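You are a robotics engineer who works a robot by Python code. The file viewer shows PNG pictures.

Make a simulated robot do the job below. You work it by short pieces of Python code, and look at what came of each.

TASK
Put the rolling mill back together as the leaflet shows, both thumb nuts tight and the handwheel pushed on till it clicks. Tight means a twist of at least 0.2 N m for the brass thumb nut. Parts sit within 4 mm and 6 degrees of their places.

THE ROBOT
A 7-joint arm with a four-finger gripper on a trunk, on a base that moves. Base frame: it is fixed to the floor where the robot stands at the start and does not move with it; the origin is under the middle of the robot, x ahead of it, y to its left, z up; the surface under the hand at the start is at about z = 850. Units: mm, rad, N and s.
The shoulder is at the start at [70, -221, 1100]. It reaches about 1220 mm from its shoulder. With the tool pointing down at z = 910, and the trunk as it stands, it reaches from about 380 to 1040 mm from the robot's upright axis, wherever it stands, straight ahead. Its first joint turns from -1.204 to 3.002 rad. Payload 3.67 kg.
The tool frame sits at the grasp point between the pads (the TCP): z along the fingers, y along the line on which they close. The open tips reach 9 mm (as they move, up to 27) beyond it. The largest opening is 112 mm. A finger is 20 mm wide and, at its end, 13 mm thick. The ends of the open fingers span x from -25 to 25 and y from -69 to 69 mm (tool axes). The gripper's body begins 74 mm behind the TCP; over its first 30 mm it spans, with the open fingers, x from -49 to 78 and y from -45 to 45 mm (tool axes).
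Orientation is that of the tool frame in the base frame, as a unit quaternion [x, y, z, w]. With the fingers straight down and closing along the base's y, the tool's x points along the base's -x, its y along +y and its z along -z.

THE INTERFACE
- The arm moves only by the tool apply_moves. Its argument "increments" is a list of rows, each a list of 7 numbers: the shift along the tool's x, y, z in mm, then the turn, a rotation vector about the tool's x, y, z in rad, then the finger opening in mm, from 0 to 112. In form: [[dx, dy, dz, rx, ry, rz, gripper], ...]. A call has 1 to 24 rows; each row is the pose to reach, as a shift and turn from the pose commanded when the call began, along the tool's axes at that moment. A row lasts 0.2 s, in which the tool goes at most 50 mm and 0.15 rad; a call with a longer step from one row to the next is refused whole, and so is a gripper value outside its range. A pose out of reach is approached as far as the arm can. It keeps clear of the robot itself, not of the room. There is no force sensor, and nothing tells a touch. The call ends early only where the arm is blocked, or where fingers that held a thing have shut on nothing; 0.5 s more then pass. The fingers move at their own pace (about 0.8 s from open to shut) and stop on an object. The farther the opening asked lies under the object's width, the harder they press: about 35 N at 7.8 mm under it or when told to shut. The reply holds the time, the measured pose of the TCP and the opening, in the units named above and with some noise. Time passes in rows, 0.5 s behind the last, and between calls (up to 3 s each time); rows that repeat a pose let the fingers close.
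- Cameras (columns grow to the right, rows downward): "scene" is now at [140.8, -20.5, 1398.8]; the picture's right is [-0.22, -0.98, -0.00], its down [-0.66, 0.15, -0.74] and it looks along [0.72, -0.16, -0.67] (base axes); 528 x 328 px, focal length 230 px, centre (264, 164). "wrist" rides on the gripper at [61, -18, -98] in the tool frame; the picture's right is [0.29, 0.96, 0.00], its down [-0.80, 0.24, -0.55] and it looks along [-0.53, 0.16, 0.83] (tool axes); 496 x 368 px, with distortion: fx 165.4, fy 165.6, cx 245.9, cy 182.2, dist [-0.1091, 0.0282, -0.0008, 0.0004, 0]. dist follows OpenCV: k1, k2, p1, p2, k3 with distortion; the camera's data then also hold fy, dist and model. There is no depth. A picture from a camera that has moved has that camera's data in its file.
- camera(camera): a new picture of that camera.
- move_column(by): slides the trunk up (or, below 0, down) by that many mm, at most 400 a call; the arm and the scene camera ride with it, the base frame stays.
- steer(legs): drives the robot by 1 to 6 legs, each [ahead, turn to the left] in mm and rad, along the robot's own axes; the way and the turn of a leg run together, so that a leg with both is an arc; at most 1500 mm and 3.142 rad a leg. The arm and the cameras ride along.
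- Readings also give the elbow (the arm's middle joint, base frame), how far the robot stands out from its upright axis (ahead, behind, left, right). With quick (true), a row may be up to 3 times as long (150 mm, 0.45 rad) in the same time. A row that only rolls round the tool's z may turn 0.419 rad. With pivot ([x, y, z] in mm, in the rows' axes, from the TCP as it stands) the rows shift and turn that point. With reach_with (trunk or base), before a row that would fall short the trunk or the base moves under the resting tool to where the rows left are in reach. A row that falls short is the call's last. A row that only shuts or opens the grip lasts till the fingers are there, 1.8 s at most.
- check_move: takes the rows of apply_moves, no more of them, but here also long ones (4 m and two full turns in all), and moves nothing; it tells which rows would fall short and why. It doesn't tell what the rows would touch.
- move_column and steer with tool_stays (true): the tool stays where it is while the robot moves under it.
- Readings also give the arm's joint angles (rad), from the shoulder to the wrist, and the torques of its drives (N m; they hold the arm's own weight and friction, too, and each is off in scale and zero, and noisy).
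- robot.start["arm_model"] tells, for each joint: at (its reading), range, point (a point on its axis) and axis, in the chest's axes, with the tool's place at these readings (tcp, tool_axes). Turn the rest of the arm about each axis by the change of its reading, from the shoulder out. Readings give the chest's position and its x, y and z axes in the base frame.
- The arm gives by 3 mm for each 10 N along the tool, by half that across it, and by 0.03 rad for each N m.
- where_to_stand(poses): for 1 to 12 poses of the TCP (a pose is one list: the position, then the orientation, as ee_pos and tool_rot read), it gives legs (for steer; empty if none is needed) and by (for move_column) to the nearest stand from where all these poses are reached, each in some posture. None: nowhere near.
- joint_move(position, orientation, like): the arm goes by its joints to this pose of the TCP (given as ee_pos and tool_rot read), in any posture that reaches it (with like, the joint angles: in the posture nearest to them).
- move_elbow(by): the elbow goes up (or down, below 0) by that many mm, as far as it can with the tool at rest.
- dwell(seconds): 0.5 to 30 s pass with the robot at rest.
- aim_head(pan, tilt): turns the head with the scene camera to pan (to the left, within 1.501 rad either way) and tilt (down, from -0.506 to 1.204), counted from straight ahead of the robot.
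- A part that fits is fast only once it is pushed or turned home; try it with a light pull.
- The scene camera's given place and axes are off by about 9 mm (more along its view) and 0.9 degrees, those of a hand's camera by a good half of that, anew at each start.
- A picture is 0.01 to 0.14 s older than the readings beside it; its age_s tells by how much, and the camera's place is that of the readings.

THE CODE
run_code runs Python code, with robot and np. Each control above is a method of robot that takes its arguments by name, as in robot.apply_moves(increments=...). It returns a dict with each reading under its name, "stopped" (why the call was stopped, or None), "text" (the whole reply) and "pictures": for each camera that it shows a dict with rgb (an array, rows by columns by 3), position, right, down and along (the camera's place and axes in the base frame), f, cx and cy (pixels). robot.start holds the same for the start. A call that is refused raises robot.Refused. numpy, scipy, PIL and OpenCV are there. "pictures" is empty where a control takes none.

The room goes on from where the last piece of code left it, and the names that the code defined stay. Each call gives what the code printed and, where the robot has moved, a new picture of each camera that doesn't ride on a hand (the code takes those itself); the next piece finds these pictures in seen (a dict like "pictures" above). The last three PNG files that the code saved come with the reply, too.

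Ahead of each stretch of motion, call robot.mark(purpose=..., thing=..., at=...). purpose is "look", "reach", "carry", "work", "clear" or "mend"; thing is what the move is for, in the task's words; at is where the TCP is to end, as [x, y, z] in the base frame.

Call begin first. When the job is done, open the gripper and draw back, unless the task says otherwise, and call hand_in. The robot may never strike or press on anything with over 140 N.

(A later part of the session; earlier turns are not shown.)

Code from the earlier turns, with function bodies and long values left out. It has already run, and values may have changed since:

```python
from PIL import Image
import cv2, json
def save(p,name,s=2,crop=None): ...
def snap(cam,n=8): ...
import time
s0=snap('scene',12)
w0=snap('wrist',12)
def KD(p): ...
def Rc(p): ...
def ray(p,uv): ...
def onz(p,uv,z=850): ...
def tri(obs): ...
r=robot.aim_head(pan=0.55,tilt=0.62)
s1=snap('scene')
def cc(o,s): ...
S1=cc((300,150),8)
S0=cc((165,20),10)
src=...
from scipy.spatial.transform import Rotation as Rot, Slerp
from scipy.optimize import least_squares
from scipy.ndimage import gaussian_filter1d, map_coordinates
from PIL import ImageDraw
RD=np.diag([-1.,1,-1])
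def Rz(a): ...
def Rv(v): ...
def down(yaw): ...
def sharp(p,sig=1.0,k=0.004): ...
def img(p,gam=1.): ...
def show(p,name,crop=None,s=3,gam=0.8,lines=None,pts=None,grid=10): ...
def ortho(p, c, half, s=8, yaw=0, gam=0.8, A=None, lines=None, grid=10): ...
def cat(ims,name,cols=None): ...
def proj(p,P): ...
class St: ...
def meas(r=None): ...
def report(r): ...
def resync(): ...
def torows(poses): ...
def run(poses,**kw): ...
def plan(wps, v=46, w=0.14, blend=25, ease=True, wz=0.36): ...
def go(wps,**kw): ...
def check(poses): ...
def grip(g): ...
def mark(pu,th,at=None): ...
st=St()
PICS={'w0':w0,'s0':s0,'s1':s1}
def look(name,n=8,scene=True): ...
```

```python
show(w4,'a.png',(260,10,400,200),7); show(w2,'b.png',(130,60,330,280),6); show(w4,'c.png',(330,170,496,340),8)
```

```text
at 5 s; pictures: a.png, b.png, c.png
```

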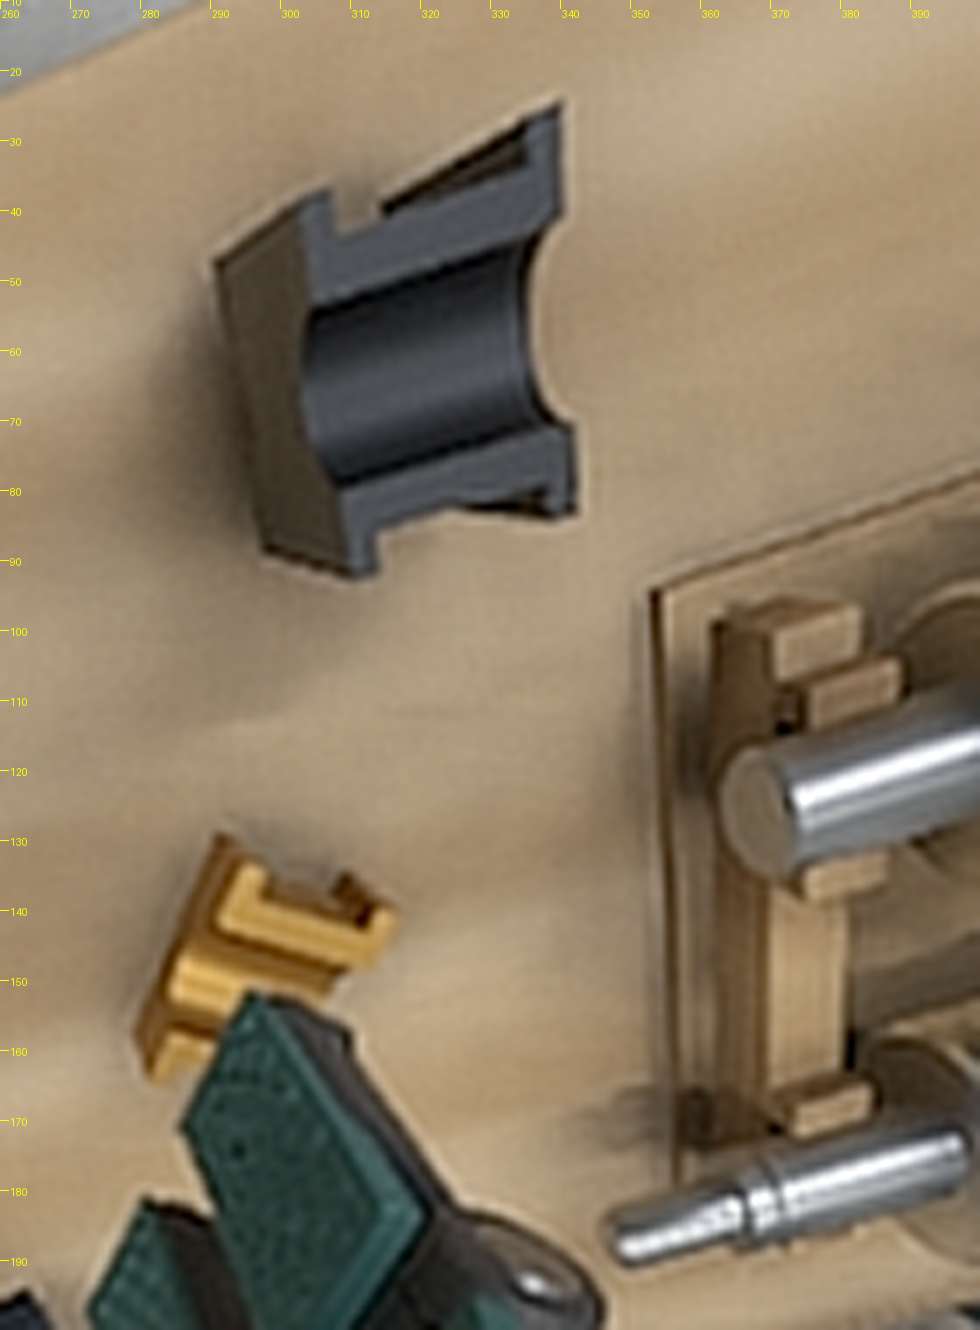

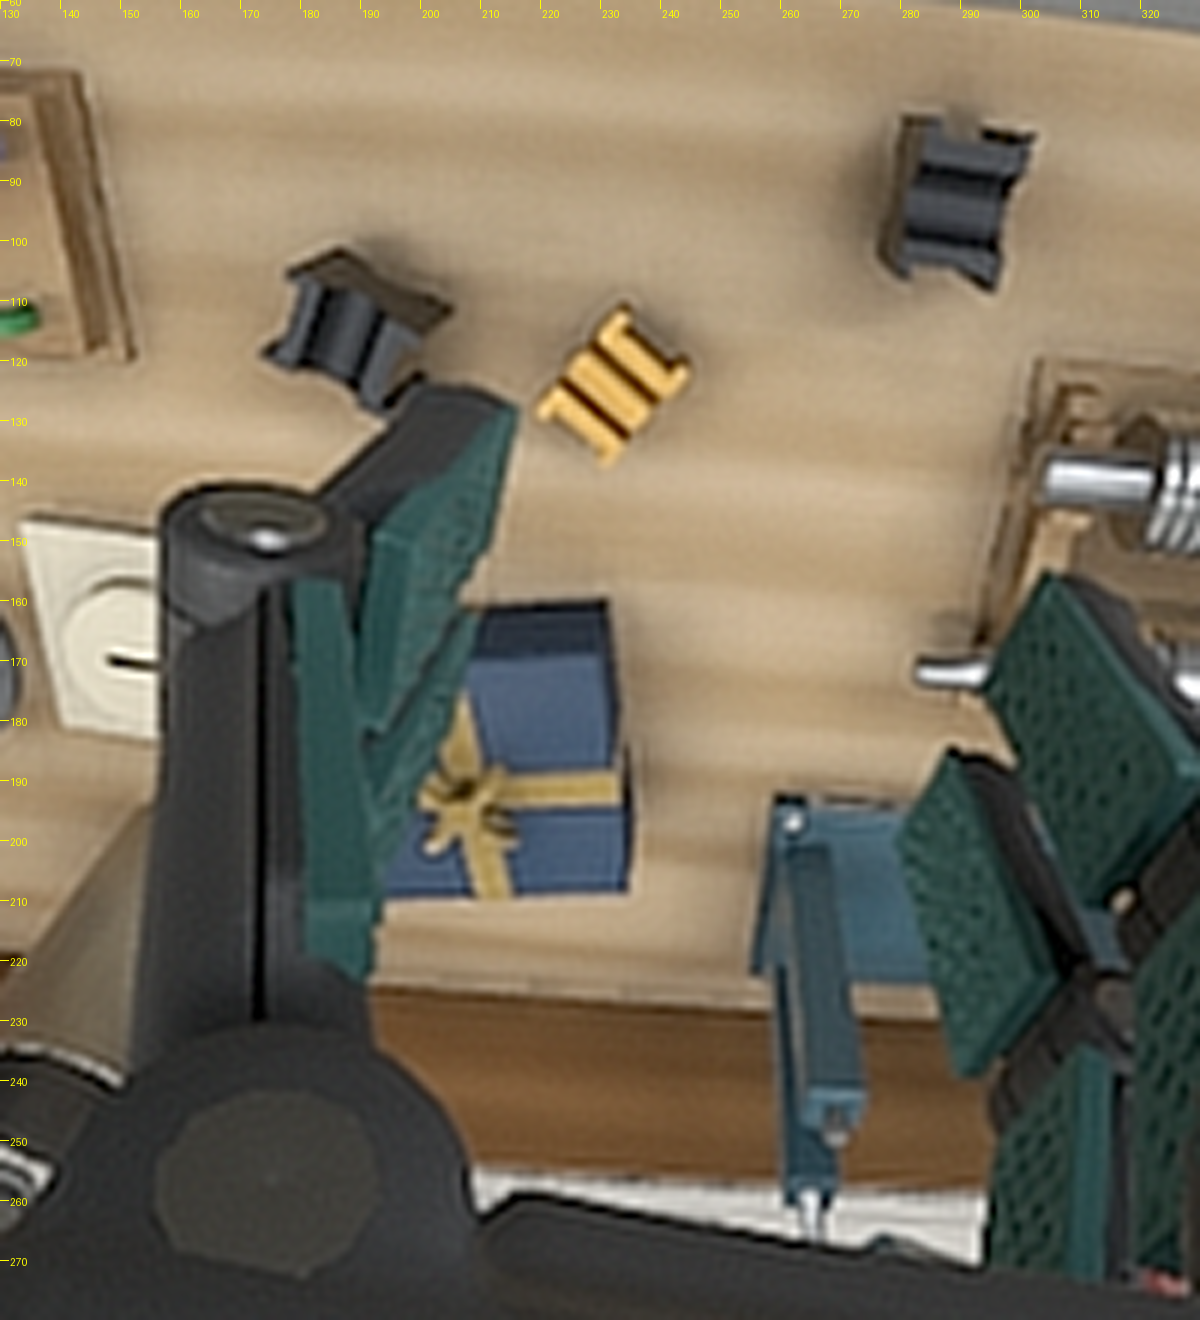

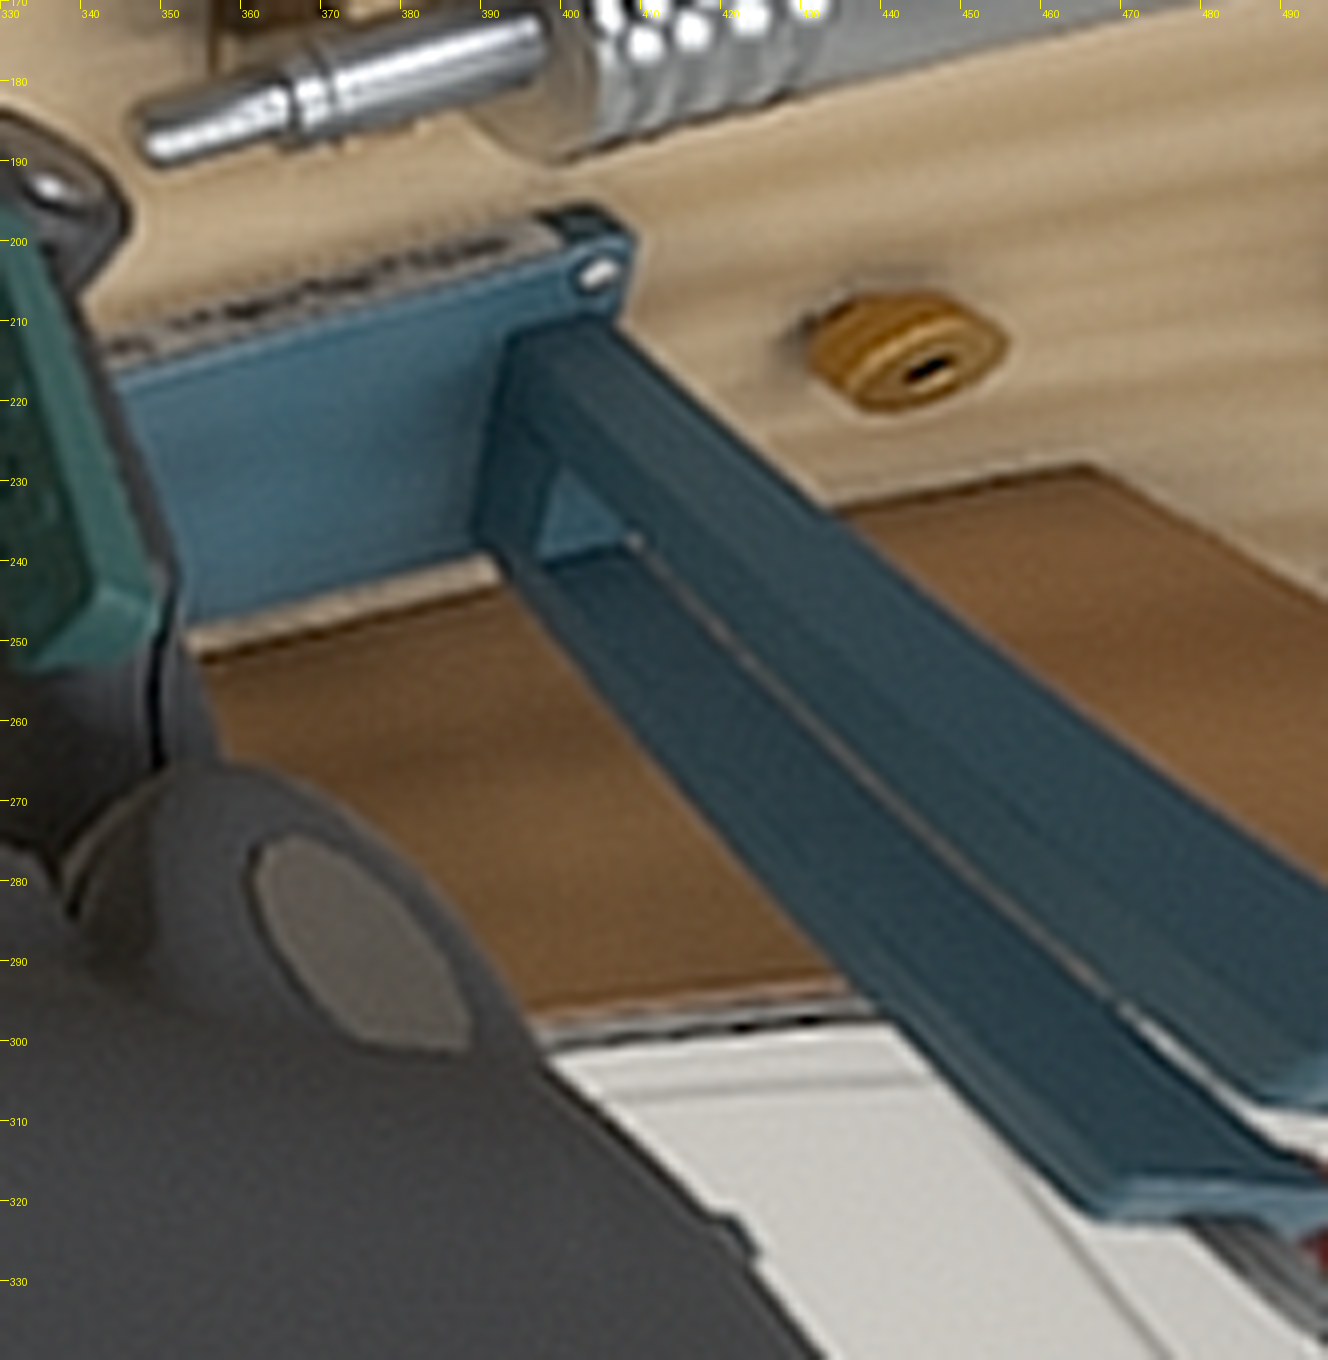

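```python
src2='''
# nominal wrist mount (tool axes)
MP=np.array([61.2,-18.3,-98.0])
_al=np.array([-0.5305,0.1586,0.8327]);_al/=np.linalg.norm(_al);_r=np.array([_al[1],-_al[0],0]);_r/=np.linalg.norm(_r)
MR=np.array([_r,np.cross(_al,_r),_al]).T
def raw(p):
    if 'p0' not in p:
        M=np.array([p['right'],p['down'],p['along']]).T; u,_,v=np.linalg.svd(M)
        p['p0']=np.array(p['position']).copy(); p['R0']=u@v
    return p['p0'],p['R0']
def Rc(p): return p['R'] if 'R' in p else raw(p)[1]
def tool(p):
    p0,R0=raw(p); R=R0@MR.T; return p0-R@MP,R
def applycal(p,cal=None):
    cal=CAL if cal is None else cal
    c=cal[:6] if 'dist' in p else cal[6:12]; p0,R0=raw(p)
    p['position']=p0+R0@c[:3]; p['R']=R0@Rv(c[3:]/1000); return p
def look(name,n=8,scene=True):
    w=snap('wrist',n); w['tp'],w['tR']=meas(); w['cp'],w['cR']=st.p.copy(),st.R.copy(); w['open']=st.r['opening']; w['base']=np.array(st.r['robot x, y, heading']); PICS['w'+name]=w; globals()['w'+name]=w; applycal(w)
    if scene: s=snap('scene',max(3,n//2)); s['base']=w['base']; PICS['s'+name]=s; globals()['s'+name]=s; applycal(s)
    tp,tR=tool(w); print('look',name,'tool',tp,'err',tp-st.p,'rerr',1000*Rot.from_matrix(tR@st.R.T).as_rotvec())
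    return w
def snap(cam,n=8):
    ps=[]
    for i in range(n+30):
        q=robot.camera(camera=cam)['pictures'][cam]
        if ps and (np.abs(q['position']-ps[0]['position']).max()>0.15 or np.abs(q['along']-ps[0]['along']).max()>6e-4): ps=[]
        ps.append(q)
        if len(ps)>=n: break
    p=dict(ps[-1]); p['f32']=np.mean([q['rgb'].astype(np.float32) for q in ps],0); p['rgb']=np.clip(p['f32']+.5,0,255).astype(np.uint8)
    for k in ['position','right','down','along']: p[k]=np.mean([q[k] for q in ps],0)
    return p
'''
open('lib.py','a').write(src2); exec(src2)
CAL=np.zeros(12)
A4=cc((260,10),7);B2=cc((130,60),6);B0=cc((170,50),7);T=cc((0,0),3);C4=cc((330,170),8)
F=dict(
k_nr=[(w4,A4(302,200)),(w2,B2(925,116)),(w0,B0(695,275))],
k_nl=[(w4,A4(561,98)),(w2,B2(1036,133)),(w0,B0(759,325))],
k_fl=[(w4,A4(576,514)),(w2,B2(996,291)),(w0,B0(690,415)),(s1,S1(518,672))],
k_fr=[(w4,A4(352,581)),(w2,B2(897,277)),(s1,S1(586,712))],
k_nrb=[(w4,A4(213,262)),(w2,B2(903,116)),(s1,S1(496,852))],
k_frb=[(w4,A4(263,552)),(w2,B2(877,257))],
crad=[(w4,A4(656,590)),(w2,B2(1037,357)),(w0,B0(709,500)),(s1,S1(442,648))],
g_flb=[(w4,T(791,584)),(w2,B2(608,599)),(w0,B0(303,515)),(s1,S1(906,732)),(s0,(70+1076/6,10+957/6))],
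g_frb=[(w4,T(624,650)),(w0,B0(65,411)),(s1,S1(1235,895)),(s0,(70+1248/6,10+950/6))],
g_blt=[(w2,B2(628,890)),(w0,B0(208,761)),(s1,S1(1006,496)),(s0,(70+1071/6,10+797/6))],
boltFR=[(w2,B2(793,821)),(w0,B0(366,775)),(s1,S1(799,484))],
boltFL=[(w4,C4(597,270)),(w0,B0(593,903)),(s1,S1(514,333))],
pinFR=[(w2,B2(836,1133)),(w0,B0(313,983)),(s1,S1(916,216)),(s0,S0(624,990))],
studFL=[(w0,B0(561,1145)),(s1,S1(648,58)),(s0,S0(303,928))],
studBR=[(w0,B0(246,1100)),(s1,S1(980,124)),(s0,S0(645,875))],
pinBL=[(w0,B0(497,1175)),(s1,S1(688,52)),(s0,S0(352,912))],
nut1=[(w0,B0(647,1043)),(s1,S1(437,208)),(w4,C4(926,370))],
nut2=[(w0,B0(988,816)),(s1,S1(112,333))],
rb_f=[(w2,B2(134,359)),(w4,T(445,557)),(w0,T(514,184))],
rb_n=[(w2,B2(79,72)),(w4,T(330,411)),(w0,T(554,90))],
yb=[(w2,T(234,339)),(w4,T(212,639)),(w0,T(355,72))],
pb=[(w2,T(271,251)),(w4,T(181,542)),(w0,T(435,41))],
hub=[(w2,T(297,522)),(w4,T(376,785)),(w0,T(310,238))],
gem=[(w2,T(1149,567)),(w0,B0(910,992)),(s1,S1(173,204))],
gem2=[(w2,T(1195,571)),(w0,B0(973,1028)),(s1,S1(101,165))],
board=[(w4,C4(1090,463)),(w0,B0(655,1160)),(s1,S1(402,120))],
)
def BA(F):
    global CAL
    names=list(F); X0=np.array([tri(F[k])[0] for k in names]); pics={id(p):p for k in names for p,_ in F[k]}
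    sig=np.array([3,3,4,8,8,8,6,6,9,14,14,14.])
    def res(x):
        for p in pics.values(): applycal(p,x[:12])
        out=[x[:12]/sig*0.4]
        for k,X in zip(names,x[12:].reshape(-1,3)):
            for p,uv in F[k]: out.append(proj(p,X)[0]-uv)
        return np.concatenate(out)
    s=least_squares(res,np.r_[CAL,X0.ravel()],loss='soft_l1',f_scale=0.6)
    CAL=s.x[:12]; [applycal(p) for p in PICS.values()]
    print('CAL',CAL); print('sd ',0.4*np.sqrt(np.diag(np.linalg.inv(s.jac.T@s.jac)))[:12])
    PT=dict(zip(names,s.x[12:].reshape(-1,3)))
    for k in names: print(k,PT[k],[round(float(np.linalg.norm(proj(p,PT[k])[0]-uv)),2) for p,uv in F[k]])
    return PT
PT=BA(F)
for w in (w0,w2,w4): print(tool(w)[0],w['tp'],w['cp'] if 'cp' in w else '')
```

```text
CAL [  0.11  -3.38  -5.07 -12.71 -12.08 -12.36  -3.35   2.57   2.07  10.06   2.92 -15.13]
sd  [1.65 2.7  4.06 4.64 5.46 4.29 3.57 4.2  2.86 4.76 5.33 2.49]
k_nr [585.35  15.79 901.78] [0.18, 0.57, 0.31]
k_nl [593.3   42.5  894.63] [0.04, 0.24, 0.39]
k_fl [628.81  30.28 894.59] [0.58, 0.89, 0.45, 0.64]
k_fr [620.68   5.85 895.11] [0.37, 0.75, 0.43]
k_nrb [586.04  17.87 853.21] [0.19, 0.6, 0.25]
k_frb [626.7   10.74 825.  ] [0.11, 0.19]
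crad [659.77  53.04 852.77] [0.13, 0.63, 0.88, 0.94]
g_flb [711.45 -95.89 856.98] [0.54, 0.59, 0.3, 0.16, 0.15]
g_frb [ 697.02 -192.5   857.25] [0.46, 0.5, 0.17, 0.29]
g_blt [ 807.23 -108.74  898.02] [0.36, 0.21, 0.13, 0.31]
boltFR [811.73 -46.98 866.65] [0.12, 0.01, 0.16]
boltFL [845.17  68.37 867.6 ] [0.29, 0.22, 0.84]
pinFR [831.8  -44.84 989.31] [0.25, 0.1, 0.33, 0.23]
studFL [ 866.21   58.46 1004.99] [0.17, 0.35, 0.11]
studBR [ 877.31  -57.88 1008.47] [0.09, 0.2, 0.21]
pinBL [905.57  44.46 989.45] [0.07, 0.21, 0.24]
nut1 [916.37 120.2  868.68] [0.23, 0.65, 0.32]
nut2 [748.56 221.54 865.34] [0.14, 0.16]
rb_f [ 600.89 -222.35  854.93] [1.25, 0.29, 3.44]
rb_n [ 526.59 -198.5   856.55] [0.64, 0.19, 0.36]
yb [ 555.61 -314.02  898.33] [0.56, 0.87, 0.54]
pb [ 525.88 -261.22  899.28] [0.02, 0.16, 0.29]
hub [ 666.59 -362.1   898.66] [0.63, 0.35, 0.39]
gem [839.67 228.95 874.77] [0.57, 0.83, 0.18]
gem2 [852.48 270.27 873.34] [0.32, 0.48, 0.16]
board [1003.29  160.07  854.63] [0.27, 0.54, 0.36]
[ 636.32  -17.02 1215.39] [ 637.1  -17.1 1215.2] 
[ 636.82  -44.64 1059.99] [ 637.   -46.  1062.1] [ 638.  -45. 1060.]
[636.59 -68.33 940.33] [636.8 -67.6 940.1] [639. -67. 940.]
at 5 s; pictures: none, as the robot has not moved
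```

```python
show(w0,'a.png',(120,110,400,290),5.5,gam=0.55); show(w2,'b.png',(170,115,350,260),8,gam=0.55); show(w4,'c.png',(170,115,350,260),8,gam=0.55)
```

```text
at 5 s; pictures: a.png, b.png, c.png
```

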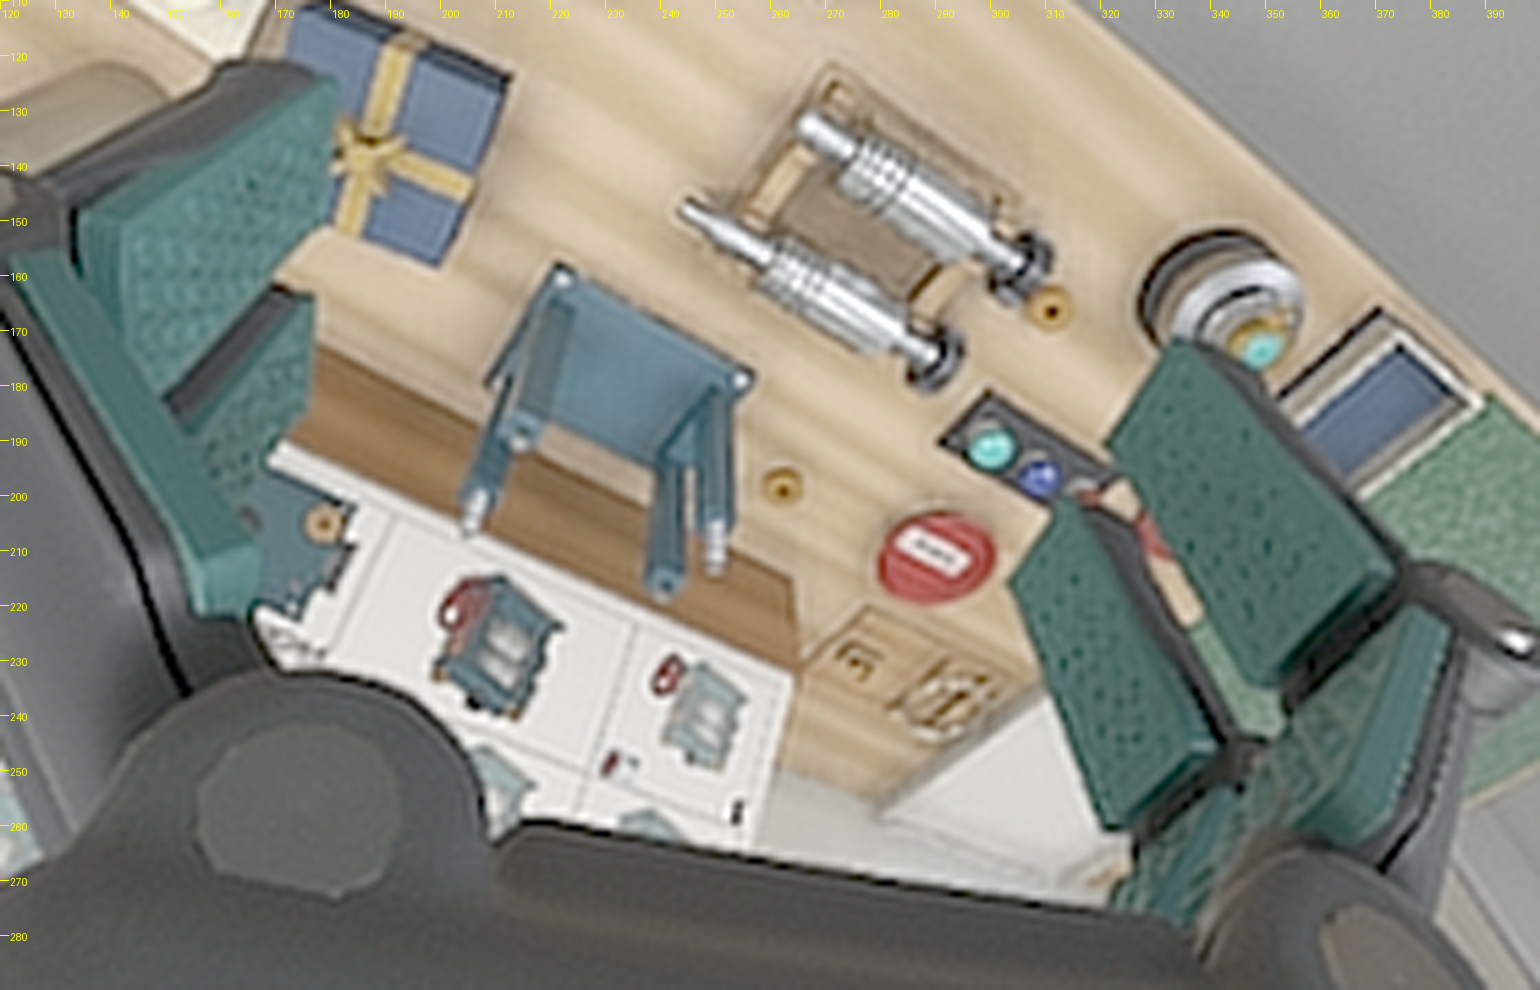

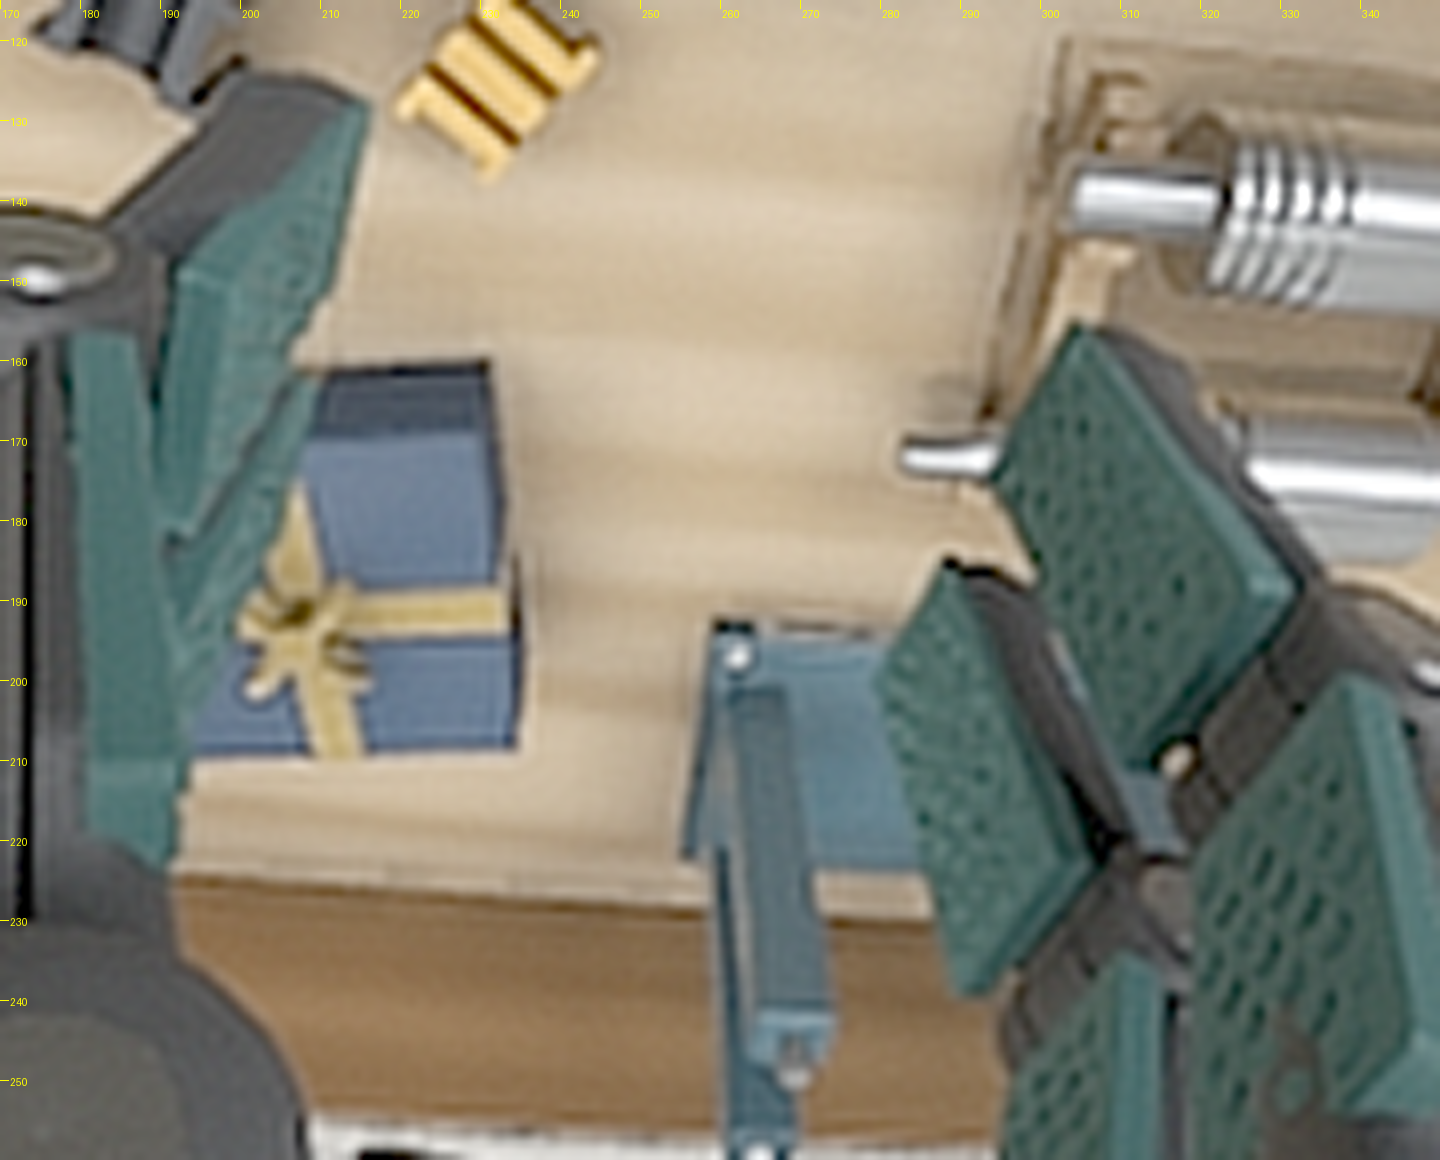

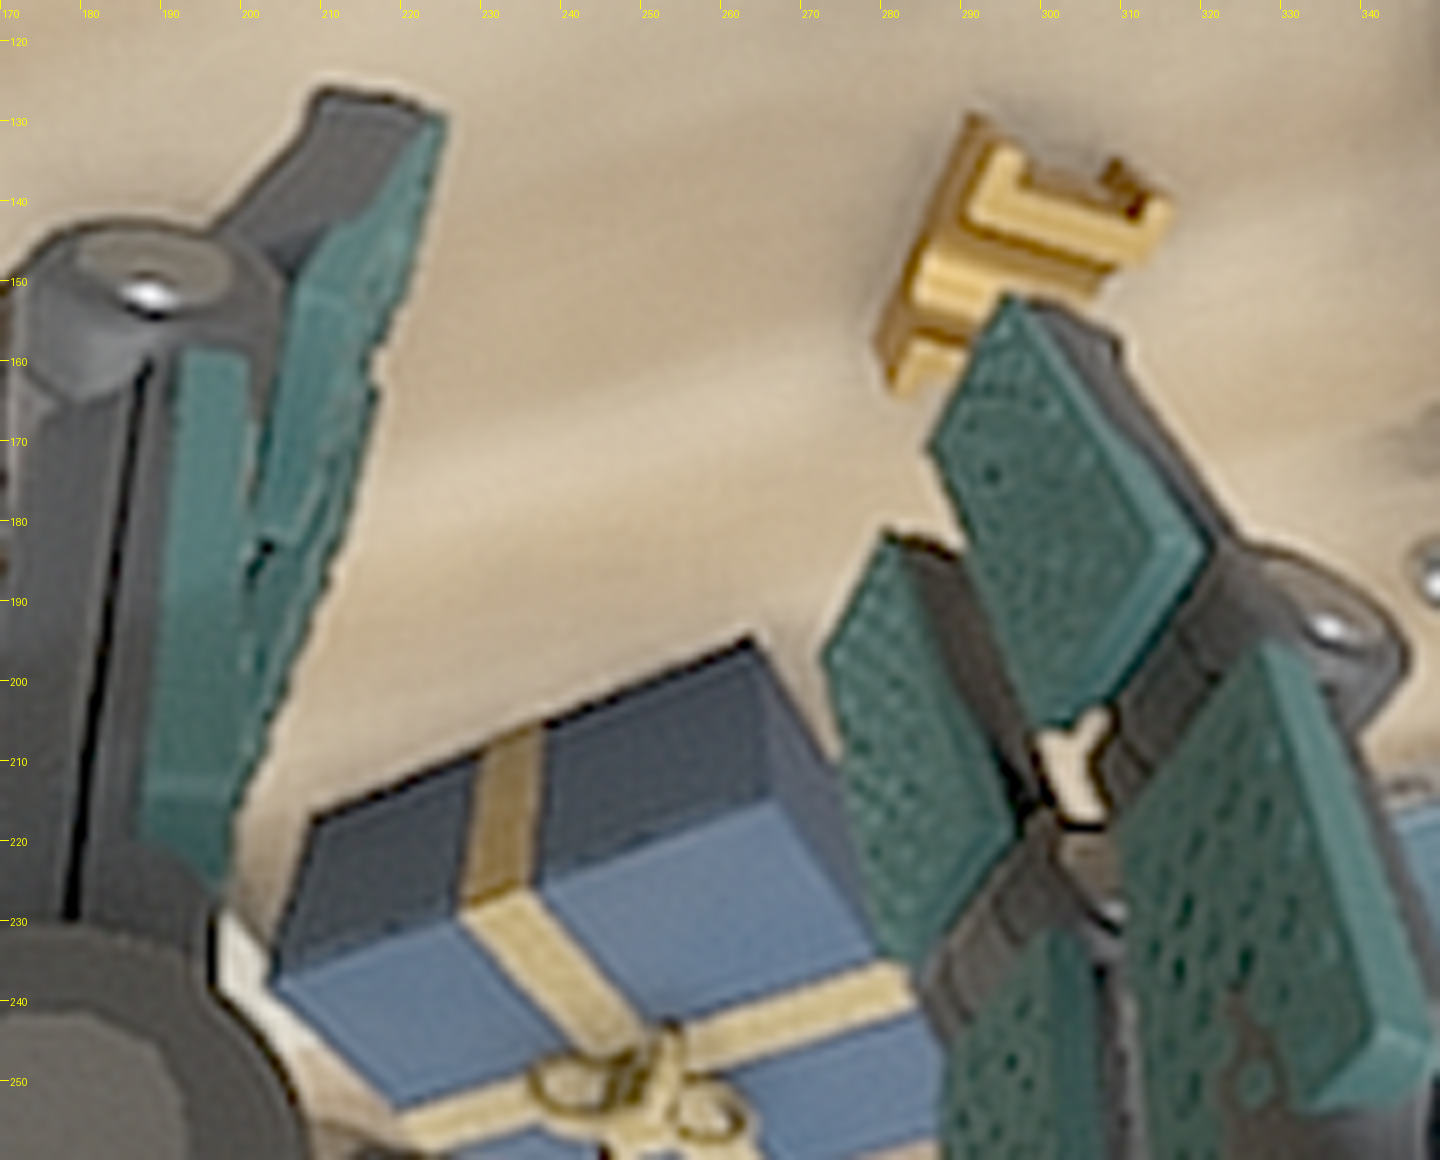

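```python
G0=cc((120,110),5.5);G2=cc((170,115),8)
PAD=[(w0,112.1,[(1,'a',1,0,G0(1168,338)),(1,'b',1,0,G0(1105,442)),(1,'b',-1,0,G0(1058,503)),(1,'a',-1,0,G0(1009,582)),(1,'a',1,1,G0(1372,580)),(1,'b',1,1,G0(1268,690)),(1,'b',-1,1,G0(1192,752)),(1,'a',-1,1,G0(1105,830)),(-1,'a',1,0,G0(336,82)),(-1,'b',-1,0,G0(315,296)),(-1,'a',-1,0,G0(308,408)),(-1,'a',1,1,G0(122,222))]),
(w2,69.8,[(1,'a',1,0,G2(1073,330)),(1,'b',1,0,G2(992,478)),(1,'b',-1,0,G2(942,568)),(1,'a',-1,0,G2(872,683)),(1,'a',1,1,G2(1243,592)),(1,'a',-1,1,G2(955,997)),(-1,'a',1,0,G2(370,103)),(-1,'b',1,0,G2(333,288)),(-1,'b',-1,0,G2(318,375)),(-1,'a',1,1,G2(228,285))]),
(w4,55.8,[(1,'a',1,0,G2(1003,294)),(1,'b',1,0,G2(927,446)),(1,'b',-1,0,G2(884,535)),(1,'a',-1,0,G2(821,657)),(1,'a',1,1,G2(1152,538)),(1,'b',1,1,G2(1038,728)),(-1,'a',1,0,G2(447,118)),(-1,'b',1,0,G2(412,295)),(-1,'a',1,1,G2(362,300))])]
def projtool(p,Q):
    tp,tR=tool(p); return proj(p,np.array(Q,float).reshape(-1,3)@tR.T+tp)
def padres(g):
    out=[]
    for i,(p,o,L) in enumerate(PAD):
        out.append([(g[6+i]-o)/0.5*0.4])
        for sy,ab,sx,base,uv in L:
            out.append(projtool(p,[sx*(g[0] if ab=='a' else g[1]),sy*(g[6+i]/2+base*g[9]),g[3+i]-base*g[2]])[0]-uv)
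    out.append([(g[3]-8.5)/1.0*0.4])
    return np.concatenate(out)
GP=np.array([24,5,36,9,21,23,112,70,56,0.])
def BA(F):
    global CAL,GP
    names=list(F); X0=np.array([tri(F[k])[0] for k in names]); pics={id(p):p for k in names for p,_ in F[k]}
    sig=np.array([3,3,4,8,8,8,6,6,9,14,14,14.])
    def res(x):
        for p in pics.values(): applycal(p,x[:12])
        out=[x[:12]/sig*0.4,padres(x[12:22])]
        for k,X in zip(names,x[22:].reshape(-1,3)):
            for p,uv in F[k]: out.append(proj(p,X)[0]-uv)
        return np.concatenate(out)
    s=least_squares(res,np.r_[CAL,GP,X0.ravel()],loss='soft_l1',f_scale=0.6)
    CAL=s.x[:12];GP=s.x[12:22]; [applycal(p) for p in PICS.values()]
    print('CAL',CAL,'GP',GP); print('sd ',0.4*np.sqrt(np.diag(np.linalg.inv(s.jac.T@s.jac)))[:22]); print(padres(GP))
    PT=dict(zip(names,s.x[22:].reshape(-1,3)))
    for k in names: print(k,PT[k],[round(float(np.linalg.norm(proj(p,PT[k])[0]-uv)),2) for p,uv in F[k]])
    return PT
F.pop('k_frb');F['rb_f']=F['rb_f'][:2]
PT=BA(F)
```

```text
CAL [ -4.11  -2.01   0.08   2.84  -5.56 -21.52   3.51   2.39   3.47   2.17  -3.16 -12.24] GP [ 23.94   5.7   43.76   8.22  22.3   25.05 111.93  70.01  55.81   1.31]
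sd  [0.26 0.58 0.95 1.15 1.86 1.45 3.11 3.17 1.29 3.86 3.79 1.47 0.15 0.13 0.28 0.98 1.03 1.04 0.43 0.34 0.32 0.19]
[-0.14  1.36  0.46  0.04  0.37  1.32 -0.22 -0.32  0.42 -0.35 -1.88 -2.4  -0.38  0.01 -0.32 -0.1   0.89  0.13 -0.28 -0.2   0.28 -0.68 -0.37 -0.08
  0.78  0.17 -0.16 -0.58 -0.27 -0.15  0.15 -0.75  0.42  0.2   1.64 -0.46  0.5   0.09  0.41  0.12  0.02 -0.51 -0.84  1.18  0.78  0.72  0.01 -0.28
 -0.14 -0.39 -0.07 -0.48 -0.45 -0.55 -0.23  0.82  0.4   0.17 -0.39  0.74  0.06 -0.47 -0.22 -1.03  0.58 -0.11]
k_nr [583.79  11.8  897.39] [0.18, 0.49, 0.49]
k_nl [591.34  38.26 891.67] [0.05, 0.43, 0.53]
k_fl [627.23  26.81 890.11] [0.63, 0.99, 0.75, 0.51]
k_fr [619.57   2.37 889.77] [0.44, 0.88, 0.69]
k_nrb [583.9   14.18 849.49] [0.29, 0.58, 0.05]
crad [656.99  49.77 849.37] [0.08, 0.68, 0.5, 0.92]
g_flb [710.79 -98.64 850.52] [0.5, 0.74, 0.35, 0.09, 0.46]
g_frb [ 697.65 -195.96  849.66] [0.38, 0.53, 0.36, 0.24]
g_blt [ 807.29 -110.82  890.31] [0.58, 0.26, 0.27, 0.18]
boltFR [809.12 -48.74 861.11] [0.38, 0.12, 0.32]
boltFL [839.5   65.94 863.9 ] [0.25, 0.3, 0.83]
pinFR [831.35 -46.47 982.47] [0.36, 0.19, 0.63, 0.19]
studFL [ 861.62   56.17 1000.72] [0.2, 0.53, 0.19]
studBR [ 876.44  -59.46 1001.72] [0.24, 0.21, 0.23]
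pinBL [899.9   42.45 985.24] [0.03, 0.12, 0.16]
nut1 [908.46 117.53 865.09] [0.21, 0.59, 0.25]
nut2 [742.68 216.96 862.29] [0.07, 0.07]
rb_f [ 601.24 -220.46  855.11] [0.13, 0.1]
rb_n [ 526.09 -205.5   849.39] [1.01, 0.19, 0.46]
yb [ 557.35 -322.97  890.  ] [0.87, 0.96, 0.53]
pb [ 526.78 -268.84  892.47] [0.31, 0.22, 0.31]
hub [ 670.59 -370.82  888.44] [0.94, 0.39, 0.38]
gem [832.13 224.61 871.81] [0.6, 0.86, 0.12]
gem2 [844.04 265.24 870.58] [0.35, 0.48, 0.09]
board [992.17 157.23 851.27] [0.37, 0.65, 0.39]
at 5 s; pictures: none, as the robot has not moved
```

```python
src3='''
def tipz(o): return 27-55+np.sqrt(55**2-(o/2-15)**2)
def box(c,h,R=np.eye(3)):
    N=np.r_[R.T,-R.T]; return (N,N@np.array(c,float)+np.r_[h,h])
def cyl(a,b,r,n=16):
    a=np.array(a,float);b=np.array(b,float);z=(b-a)/np.linalg.norm(b-a); x,y=perp(z); t=np.arange(n)*2*np.pi/n
    N=np.outer(np.cos(t),x)+np.outer(np.sin(t),y); return (np.r_[N,[z],[-z]],np.r_[N@a+r*np.cos(np.pi/n),z@b,-z@a])
def perp(z):
    x=np.array([z[1],-z[0],0]) if abs(z[2])<0.9 else np.array([z[2],0,-z[0]]); x=x/np.linalg.norm(x); return x,np.cross(z,x)
def xf(s,R,t): N=s[0]@R.T; return (N,s[1]+N@t)
def hidden(C,P,solids,shr=0.25):
    D=P-C; h=np.zeros(len(P),bool)
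    for N,d in solids:
        a=D@N.T; b=d-shr-N@C
        with np.errstate(divide='ignore',invalid='ignore'): t=b/a
        lo=np.where(a<0,t,0).max(1).clip(0); hi=np.where(a>0,t,1).min(1).clip(None,1)
        h|=lo<hi
    return h
def gsolids(p,m=1.2):
    tp,tR=tool(p) if 'dist' in p else p['tool']; o=p.get('open',112); t=tipz(o); S=[]
    for sy in (1,-1):
        for sx in (1,-1):
            S.append(box([sx*15,sy*(o/2+8),t-24],[10+m,8+m*.5,24+m]))
            S.append(box([sx*15,sy*(o/2+13),t-48],[12+m,9+m,9+m]))
        a=np.array([0,sy*(o/2+13),t-48]); b=np.array([0,sy*28,-76.]); z=(a-b)/np.linalg.norm(a-b); x=np.array([1.,0,0])
        S.append(box((a+b)/2,[27+m,11+m,30],np.array([x,np.cross(z,x),z]).T))
    if 'dist' not in p: S+= [box([15,0,-130],[68,50,58]),box([0,0,-250],[60,60,80])]
    return [xf(s,tR,tp) for s in S]
BODY=np.zeros((368,496),np.uint8)
cv2.fillPoly(BODY,[np.array([(36,368),(105,272),(135,258),(146,235),(175,226),(200,235),(212,255),(334,272),(352,261),(378,270),(402,300),(428,322),(462,368)])],1)
def seg(a,b,n):
    a=np.array(a,float);b=np.array(b,float); t=((np.arange(n)+1)/(n+1))[:,None]; return np.c_[a+(b-a)*t,np.tile((b-a)/np.linalg.norm(b-a),(n,1))]
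def circ(c,z,r,n,t0=0,t1=2*np.pi,xy=None):
    x,y=perp(np.array(z,float)) if xy is None else xy; t=t0+(t1-t0)*(np.arange(n)+.5)/n
    return np.c_[np.array(c,float)+r*(np.outer(np.cos(t),x)+np.outer(np.sin(t),y)),-np.outer(np.sin(t),x)+np.outer(np.cos(t),y)]
def sil(a,b,r,C,n):
    a=np.array(a,float);b=np.array(b,float);z=(b-a)/np.linalg.norm(b-a); v=C-a; v=v-z*(v@z); d=np.linalg.norm(v); v/=d; w=np.cross(z,v); c=min(r/d,.99); s=np.sqrt(1-c*c)
    return np.r_[tuple(seg(a+r*(c*v+k*s*w),b+r*(c*v+k*s*w),n) for k in (1,-1))]
def g_block(S,C,top=True,bot=False):
    a,b,h,ai,bi,r=S['a'],S['b'],S['h'],S['ai'],S['bi'],S['r']; E=[];O=[]
    for z,gr,sg in ((h,top,-1),(0,bot,1)):
        for sx in (1,-1):
            E.append(seg((sx*ai,-bi,z),(sx*ai,bi,z),6))
            if gr: E.append(seg((sx*r,-b,z),(sx*r,b,z),5))
            for sy in (1,-1):
                E+=[seg((sx*(r if gr else 0),sy*b,z),(sx*a,sy*b,z),4),seg((sx*a,sy*b,z),(sx*a,sy*bi,z),1),seg((sx*a,sy*bi,z),(sx*ai,sy*bi,z),1)]
        if gr:
            for sy in (1,-1): E.append(circ((0,sy*b,z),None,r,7,0.2,np.pi-.2,(np.array([1,0,0]),np.array([0,0,sg]))))
    for sx in (1,-1):
        O.append(box([sx*(r+ai)/2,0,h/2],[(ai-r)/2,b,h/2]))
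        for sy in (1,-1):
            E+=[seg((sx*a,sy*b,0),(sx*a,sy*b,h),6),seg((sx*a,sy*bi,0),(sx*a,sy*bi,h),4)]
            O.append(box([sx*(a+r)/2,sy*(b+bi)/2,h/2],[(a-r)/2,(b-bi)/2,h/2]))
    for w,k in ((0,1),(.5,.87),(.8,.6)):
        z0=r*k if bot else 0; z1=h-r*k if top else h
        for sx in (1,-1): O.append(box([sx*(ai+w*r-.6*(w==0))/2,0,(z0+z1)/2],[(ai-w*r+.6*(w==0))/2,b,(z1-z0)/2]))
    return np.concatenate(E),O
def g_box(S,C):
    a,b,h=S['a'],S['b'],S['h'];E=[]
    for s in (1,-1):
        for z in (0,h): E+=[seg((s*a,-b,z),(s*a,b,z),14),seg((-a,s*b,z),(a,s*b,z),14)]
        for k in (1,-1): E.append(seg((s*a,k*b,0),(s*a,k*b,h),7))
    return np.concatenate(E),[box([0,0,h/2],[a,b,h/2])]
GEO=dict(brass=g_block,black=lambda S,C:g_block(S,C,True,True),red=lambda S,C:g_block(S,C,False,True),gift=g_box)
V={}; OBJ={}
def shape(t,**k):
    for a,b in k.items(): V[t+'.'+a]=float(b)
def obj(n,t,x,y,yaw,z=0,rx=0,ry=0,par=None):
    OBJ[n]=(t,par); shape(n,x=x,y=y,z=z,yaw=yaw*1000,rx=rx*1000,ry=ry*1000)
def sub(t): return {k[len(t)+1:]:v for k,v in V.items() if k.startswith(t+'.')}
def pose(n,p=None):
    t=np.array([V[n+'.x'],V[n+'.y'],V[n+'.z']]); R=Rot.from_euler('ZXY',[V[n+'.yaw']/1e3,V[n+'.rx']/1e3,V[n+'.ry']/1e3]).as_matrix(); par=OBJ[n][1]
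    if par is None: return t+[0,0,V['T.z']],R
    tp,tR=(tool(p) if 'dist' in p else p['tool']) if par=='tool' else pose(par,p)
    if par=='tool': tR=tR@RD
    return tp+tR@t,tR@R
def geom(n,p,solids=True):
    t,R=pose(n,p); ty=OBJ[n][0]; E,O=GEO[ty](sub(ty),(p['position']-t)@R)
    return E[:,:3]@R.T+t,E[:,3:]@R.T,([xf(s,R,t) for s in O] if solids else None)
def visible(p,names,occ=()):
    G={n:geom(n,p) for n in list(names)+list(occ)}; O=sum([g[2] for g in G.values()],[]); out={}
    if 'dist' in p or 'tool' in p: O=O+gsolids(p)
    H,W=p['f32'].shape[:2]
    for n in names:
        P,Tn,_=G[n]; uv=proj(p,P); t=proj(p,P+Tn*.1)-uv; L=np.linalg.norm(t,axis=1); t/=L[:,None]+1e-12
        ok=(uv[:,0]>4)&(uv[:,0]<W-4)&(uv[:,1]>4)&(uv[:,1]<H-4)&(((P-p['position'])@Rc(p))[:,2]>10)&~hidden(p['position'],P,O)
        D=P-p['position']; ok&=np.abs((D*Tn).sum(1))/np.linalg.norm(D,axis=1)<0.985
        if 'dist' in p: ok&=BODY[uv[:,1].clip(0,H-1).astype(int),uv[:,0].clip(0,W-1).astype(int)]==0
        i=np.nonzero(ok)[0]; out[n]=(i,uv[i],t[i])
    return out
def match(p,names,rad,occ=(),thr=9):
    im=img(p); out=[]
    for n,(i,uv,t) in visible(p,names,occ).items():
        if len(i)==0: continue
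        nr=np.c_[-t[:,1],t[:,0]]; s=np.arange(-rad-1,rad+1.01,.125); k=np.array([-1,0,1.])
        X=uv[:,None,None]+nr[:,None,None]*s[None,:,None,None]+t[:,None,None]*k[None,None,:,None]-.5
        X=X.reshape(len(i),-1,2).astype(np.float32)
        pr=cv2.remap(im,X[...,0],X[...,1],cv2.INTER_LANCZOS4).reshape(len(i),len(s),3,3).mean(2)
        g=np.linalg.norm(gaussian_filter1d(pr,3,axis=1,order=1,mode='nearest'),axis=2)*8
        pk=(g>=np.roll(g,1,1))&(g>np.roll(g,-1,1))&(np.abs(s)<=rad)
        sc=np.where(pk,np.sqrt(g)*np.exp(-.5*(s/rad*1.3)**2),0); j=sc.argmax(1); a=np.arange(len(i)); m=g[a,j]; ok=(sc[a,j]>0)&(m>thr)&(m>0.3*g.max(1))
        out.append((p,n,i[ok],(uv+nr*s[j][:,None])[ok],nr[ok],np.clip(m[ok]/50,.3,1)))
    return out
CN=['cal.%d'%i for i in range(12)]
def setcal(ps):
    global CAL
    CAL=np.array([V[k] for k in CN])
    for p in ps:
        applycal(p)
        if 'adj' in p:
            a=np.array([V.get(p['adj']+'.%d'%i,0) for i in range(6)]); R=Rv(a[3:]/1e3); c=p.get('adjc',p['p0'])
            p['position']=c+R@(p['position']-c)+a[:3]; p['R']=R@p['R']
def keys(s):
    out=[]
    for w in s.split():
        if w=='cal': out+=CN
        elif w=='calw': out+=CN[:6]
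        elif w=='cals': out+=CN[6:]
        elif ':' in w: out+=[w.split(':')[0]+'.'+k for k in w.split(':')[1].split(',')]
        elif w in OBJ: out+=[w+'.x',w+'.y',w+'.yaw']
        else: out+=[w+'.'+k for k in sub(w)]
    return out
def fit(views,free,rads=(4,2.5,1.5,1.2),extra=None,prior={},quiet=False):
    K=keys(free); x00=np.array([V[k] for k in K]); ps=[v[0] for v in views]
    sg=np.array([prior.get(k,200 if k.split('.')[1] in('yaw','rx','ry') else 10) for k in K])
    for rad in rads:
        setcal(ps); M=sum([match(v[0],v[1].split(),rad,v[2].split() if len(v)>2 else ()) for v in views],[])
        def res(x):
            V.update(zip(K,x)); setcal(ps)
            o=[((proj(p,geom(n,p,False)[0][i])-uv)*nr).sum(1)*w for p,n,i,uv,nr,w in M]+[(x-x00)/sg*.3]
            if extra: o.append(extra())
            return np.concatenate(o)
        s=least_squares(res,np.array([V[k] for k in K]),loss='cauchy',f_scale=rad/4,max_nfev=12,diff_step=None); r=res(s.x)
    setcal(PICS.values())
    sd=.4*np.sqrt(np.diag(np.linalg.pinv(s.jac.T@s.jac)))
    if not quiet:
        print('n',len(r),'med',round(float(np.median(np.abs(r))),3)); print('  '.join('%s %.2f(%.2f)'%(k,V[k],d) for k,d in zip(K,sd)))
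    return M
def over(p,names,name=None,s=None,m=12,gam=.7,occ='',size=700):
    vis=visible(p,names.split(),occ.split()); U=np.concatenate([v[1] for v in vis.values()]); H,W=p['f32'].shape[:2]
    c=[int(max(0,U[:,0].min()-m)),int(max(0,U[:,1].min()-m)),int(min(W,U[:,0].max()+m)),int(min(H,U[:,1].max()+m))]
    s=s or max(2,int(size/max(c[2]-c[0],c[3]-c[1])))
    I=np.array(show(p,None,c,s,gam))
    for i,uv,t in vis.values():
        for q,d in zip((uv-c[:2])*s-.5,t): cv2.line(I,tuple(((q-d*3)*16).astype(int)),tuple(((q+d*3)*16).astype(int)),(255,0,255),1,cv2.LINE_AA,4)
    I=Image.fromarray(I)
    if name: I.save(name)
    return I
'''
open('lib.py','a').write(src3); exec(src3)
V.update(zip(CN,CAL)); V['T.z']=850
w0['open']=112
for uv in [G2(1000,143),G2(1178,203),G2(893,395)]: print(onz(w4,uv,865))
shape('brass',a=19,b=14,h=15,ai=14,bi=10.5,r=8); shape('black',a=19,b=14,h=40,ai=14,bi=10.5,r=8); shape('gift',a=49,b=49,h=40)
a,b,c=[onz(w4,uv,865) for uv in [G2(1000,143),G2(1178,203),G2(893,395)]]
obj('br1','brass',*((b+c)/2)[:2],np.arctan2(*(c-a)[1::-1]))
obj('br0','brass',*onz(w2,B2(614,386),865)[:2],-0.94)
obj('k1','black',605.4,20.3,-0.29)
obj('k2','black',*onz(w2,B2(340,337),890)[:2],0.8)
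obj('gb','gift',752.5,-153.4,-0.13)
for k in ('br1','br0','k2'): print(sub(k))
VW=[(w0,'br0 k1 k2 gb'),(w2,'br0 k1 k2 gb'),(w4,'br1 k1 k2 gb'),(s0,'br0 k1 k2 gb'),(s1,'br0 k1 k2 gb'),(s4,'br1 k1 k2')]
t=time.time()
M=fit(VW,'br1 br0 k1 k2 gb',rads=(3,2))
shape('gp',**{str(i):GP[i] for i in range(10)})
padx=lambda: padres(np.array([V['gp.%d'%i] for i in range(10)]))*.7
M=fit(VW,'br1 br0 k1 k2 gb brass black gift T cal gp',rads=(2,1.5,1.2),extra=padx); print(time.time()-t)
cat([over(w4,'br1',size=480),over(w4,'k1',size=480),over(w4,'gb',size=480),over(w2,'br0',size=480),over(w2,'k2',size=480),over(s4,'k1 k2 br1',size=480)],'a.png',3)
```

```text
[651.75 -22.71 865.  ]
[673.1   -6.51 865.  ]
[675.83 -52.97 865.  ]
{'x': 674.4632104394559, 'y': -29.740981107043073, 'z': 0.0, 'yaw': -898.7200550420126, 'rx': 0.0, 'ry': 0.0}
{'x': 638.1020250196158, 'y': -76.48885931302789, 'z': 0.0, 'yaw': -940.0, 'rx': 0.0, 'ry': 0.0}
{'x': 605.283402380568, 'y': -140.8362006456054, 'z': 0.0, 'yaw': 800.0, 'rx': 0.0, 'ry': 0.0}
n 2075 med 0.407
br1.x 673.93(0.15)  br1.y -29.45(0.10)  br1.yaw -930.04(9.09)  br0.x 639.00(0.16)  br0.y -76.71(0.12)  br0.yaw -918.34(8.11)  k1.x 605.69(0.08)  k1.y 20.96(0.09)  k1.yaw -313.52(4.82)  k2.x 607.41(0.15)  k2.y -142.59(0.13)  k2.yaw 865.17(7.74)  gb.x 752.89(0.14)  gb.y -152.69(0.12)  gb.yaw -130.80(2.83)
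n 2178 med 0.183
br1.x 668.98(0.87)  br1.y -26.46(0.61)  br1.yaw -915.02(9.68)  br0.x 635.25(0.77)  br0.y -74.31(0.60)  br0.yaw -933.01(9.57)  k1.x 602.91(0.83)  k1.y 22.37(0.44)  k1.yaw -312.12(4.68)  k2.x 604.28(0.69)  k2.y -139.74(0.69)  k2.yaw 865.21(6.07)  gb.x 749.61(0.94)  gb.y -150.81(0.86)  gb.yaw -133.94(3.25)  brass.a 17.55(0.20)  brass.b 12.96(0.12)  brass.h 16.91(0.43)  brass.ai 12.57(0.19)  brass.bi 9.70(0.25)  brass.r 6.60(0.16)  black.a 18.74(0.09)  black.b 12.60(0.09)  black.h 40.87(0.35)  black.ai 14.53(0.10)  black.bi 12.31(0.20)  black.r 8.96(0.08)  gift.a 49.30(0.26)  gift.b 49.29(0.16)  gift.h 41.45(0.38)  T.z 856.85(2.41)  cal.0 -5.01(0.46)  cal.1 -2.70(0.87)  cal.2 -6.84(2.08)  cal.3 -2.45(1.24)  cal.4 -0.88(2.79)  cal.5 -14.84(1.31)  cal.6 -1.49(1.46)  cal.7 -3.25(1.99)  cal.8 1.73(1.24)  cal.9 0.92(2.20)  cal.10 0.99(2.09)  cal.11 -13.36(1.01)  gp.0 25.40(0.40)  gp.1 6.04(0.28)  gp.2 46.78(0.76)  gp.3 8.30(1.46)  gp.4 23.04(1.61)  gp.5 26.02(1.60)  gp.6 118.69(1.83)  gp.7 73.88(1.17)  gp.8 59.47(1.05)  gp.9 0.72(0.38)
34.03909373283386
at 5 s; pictures: a.png
```

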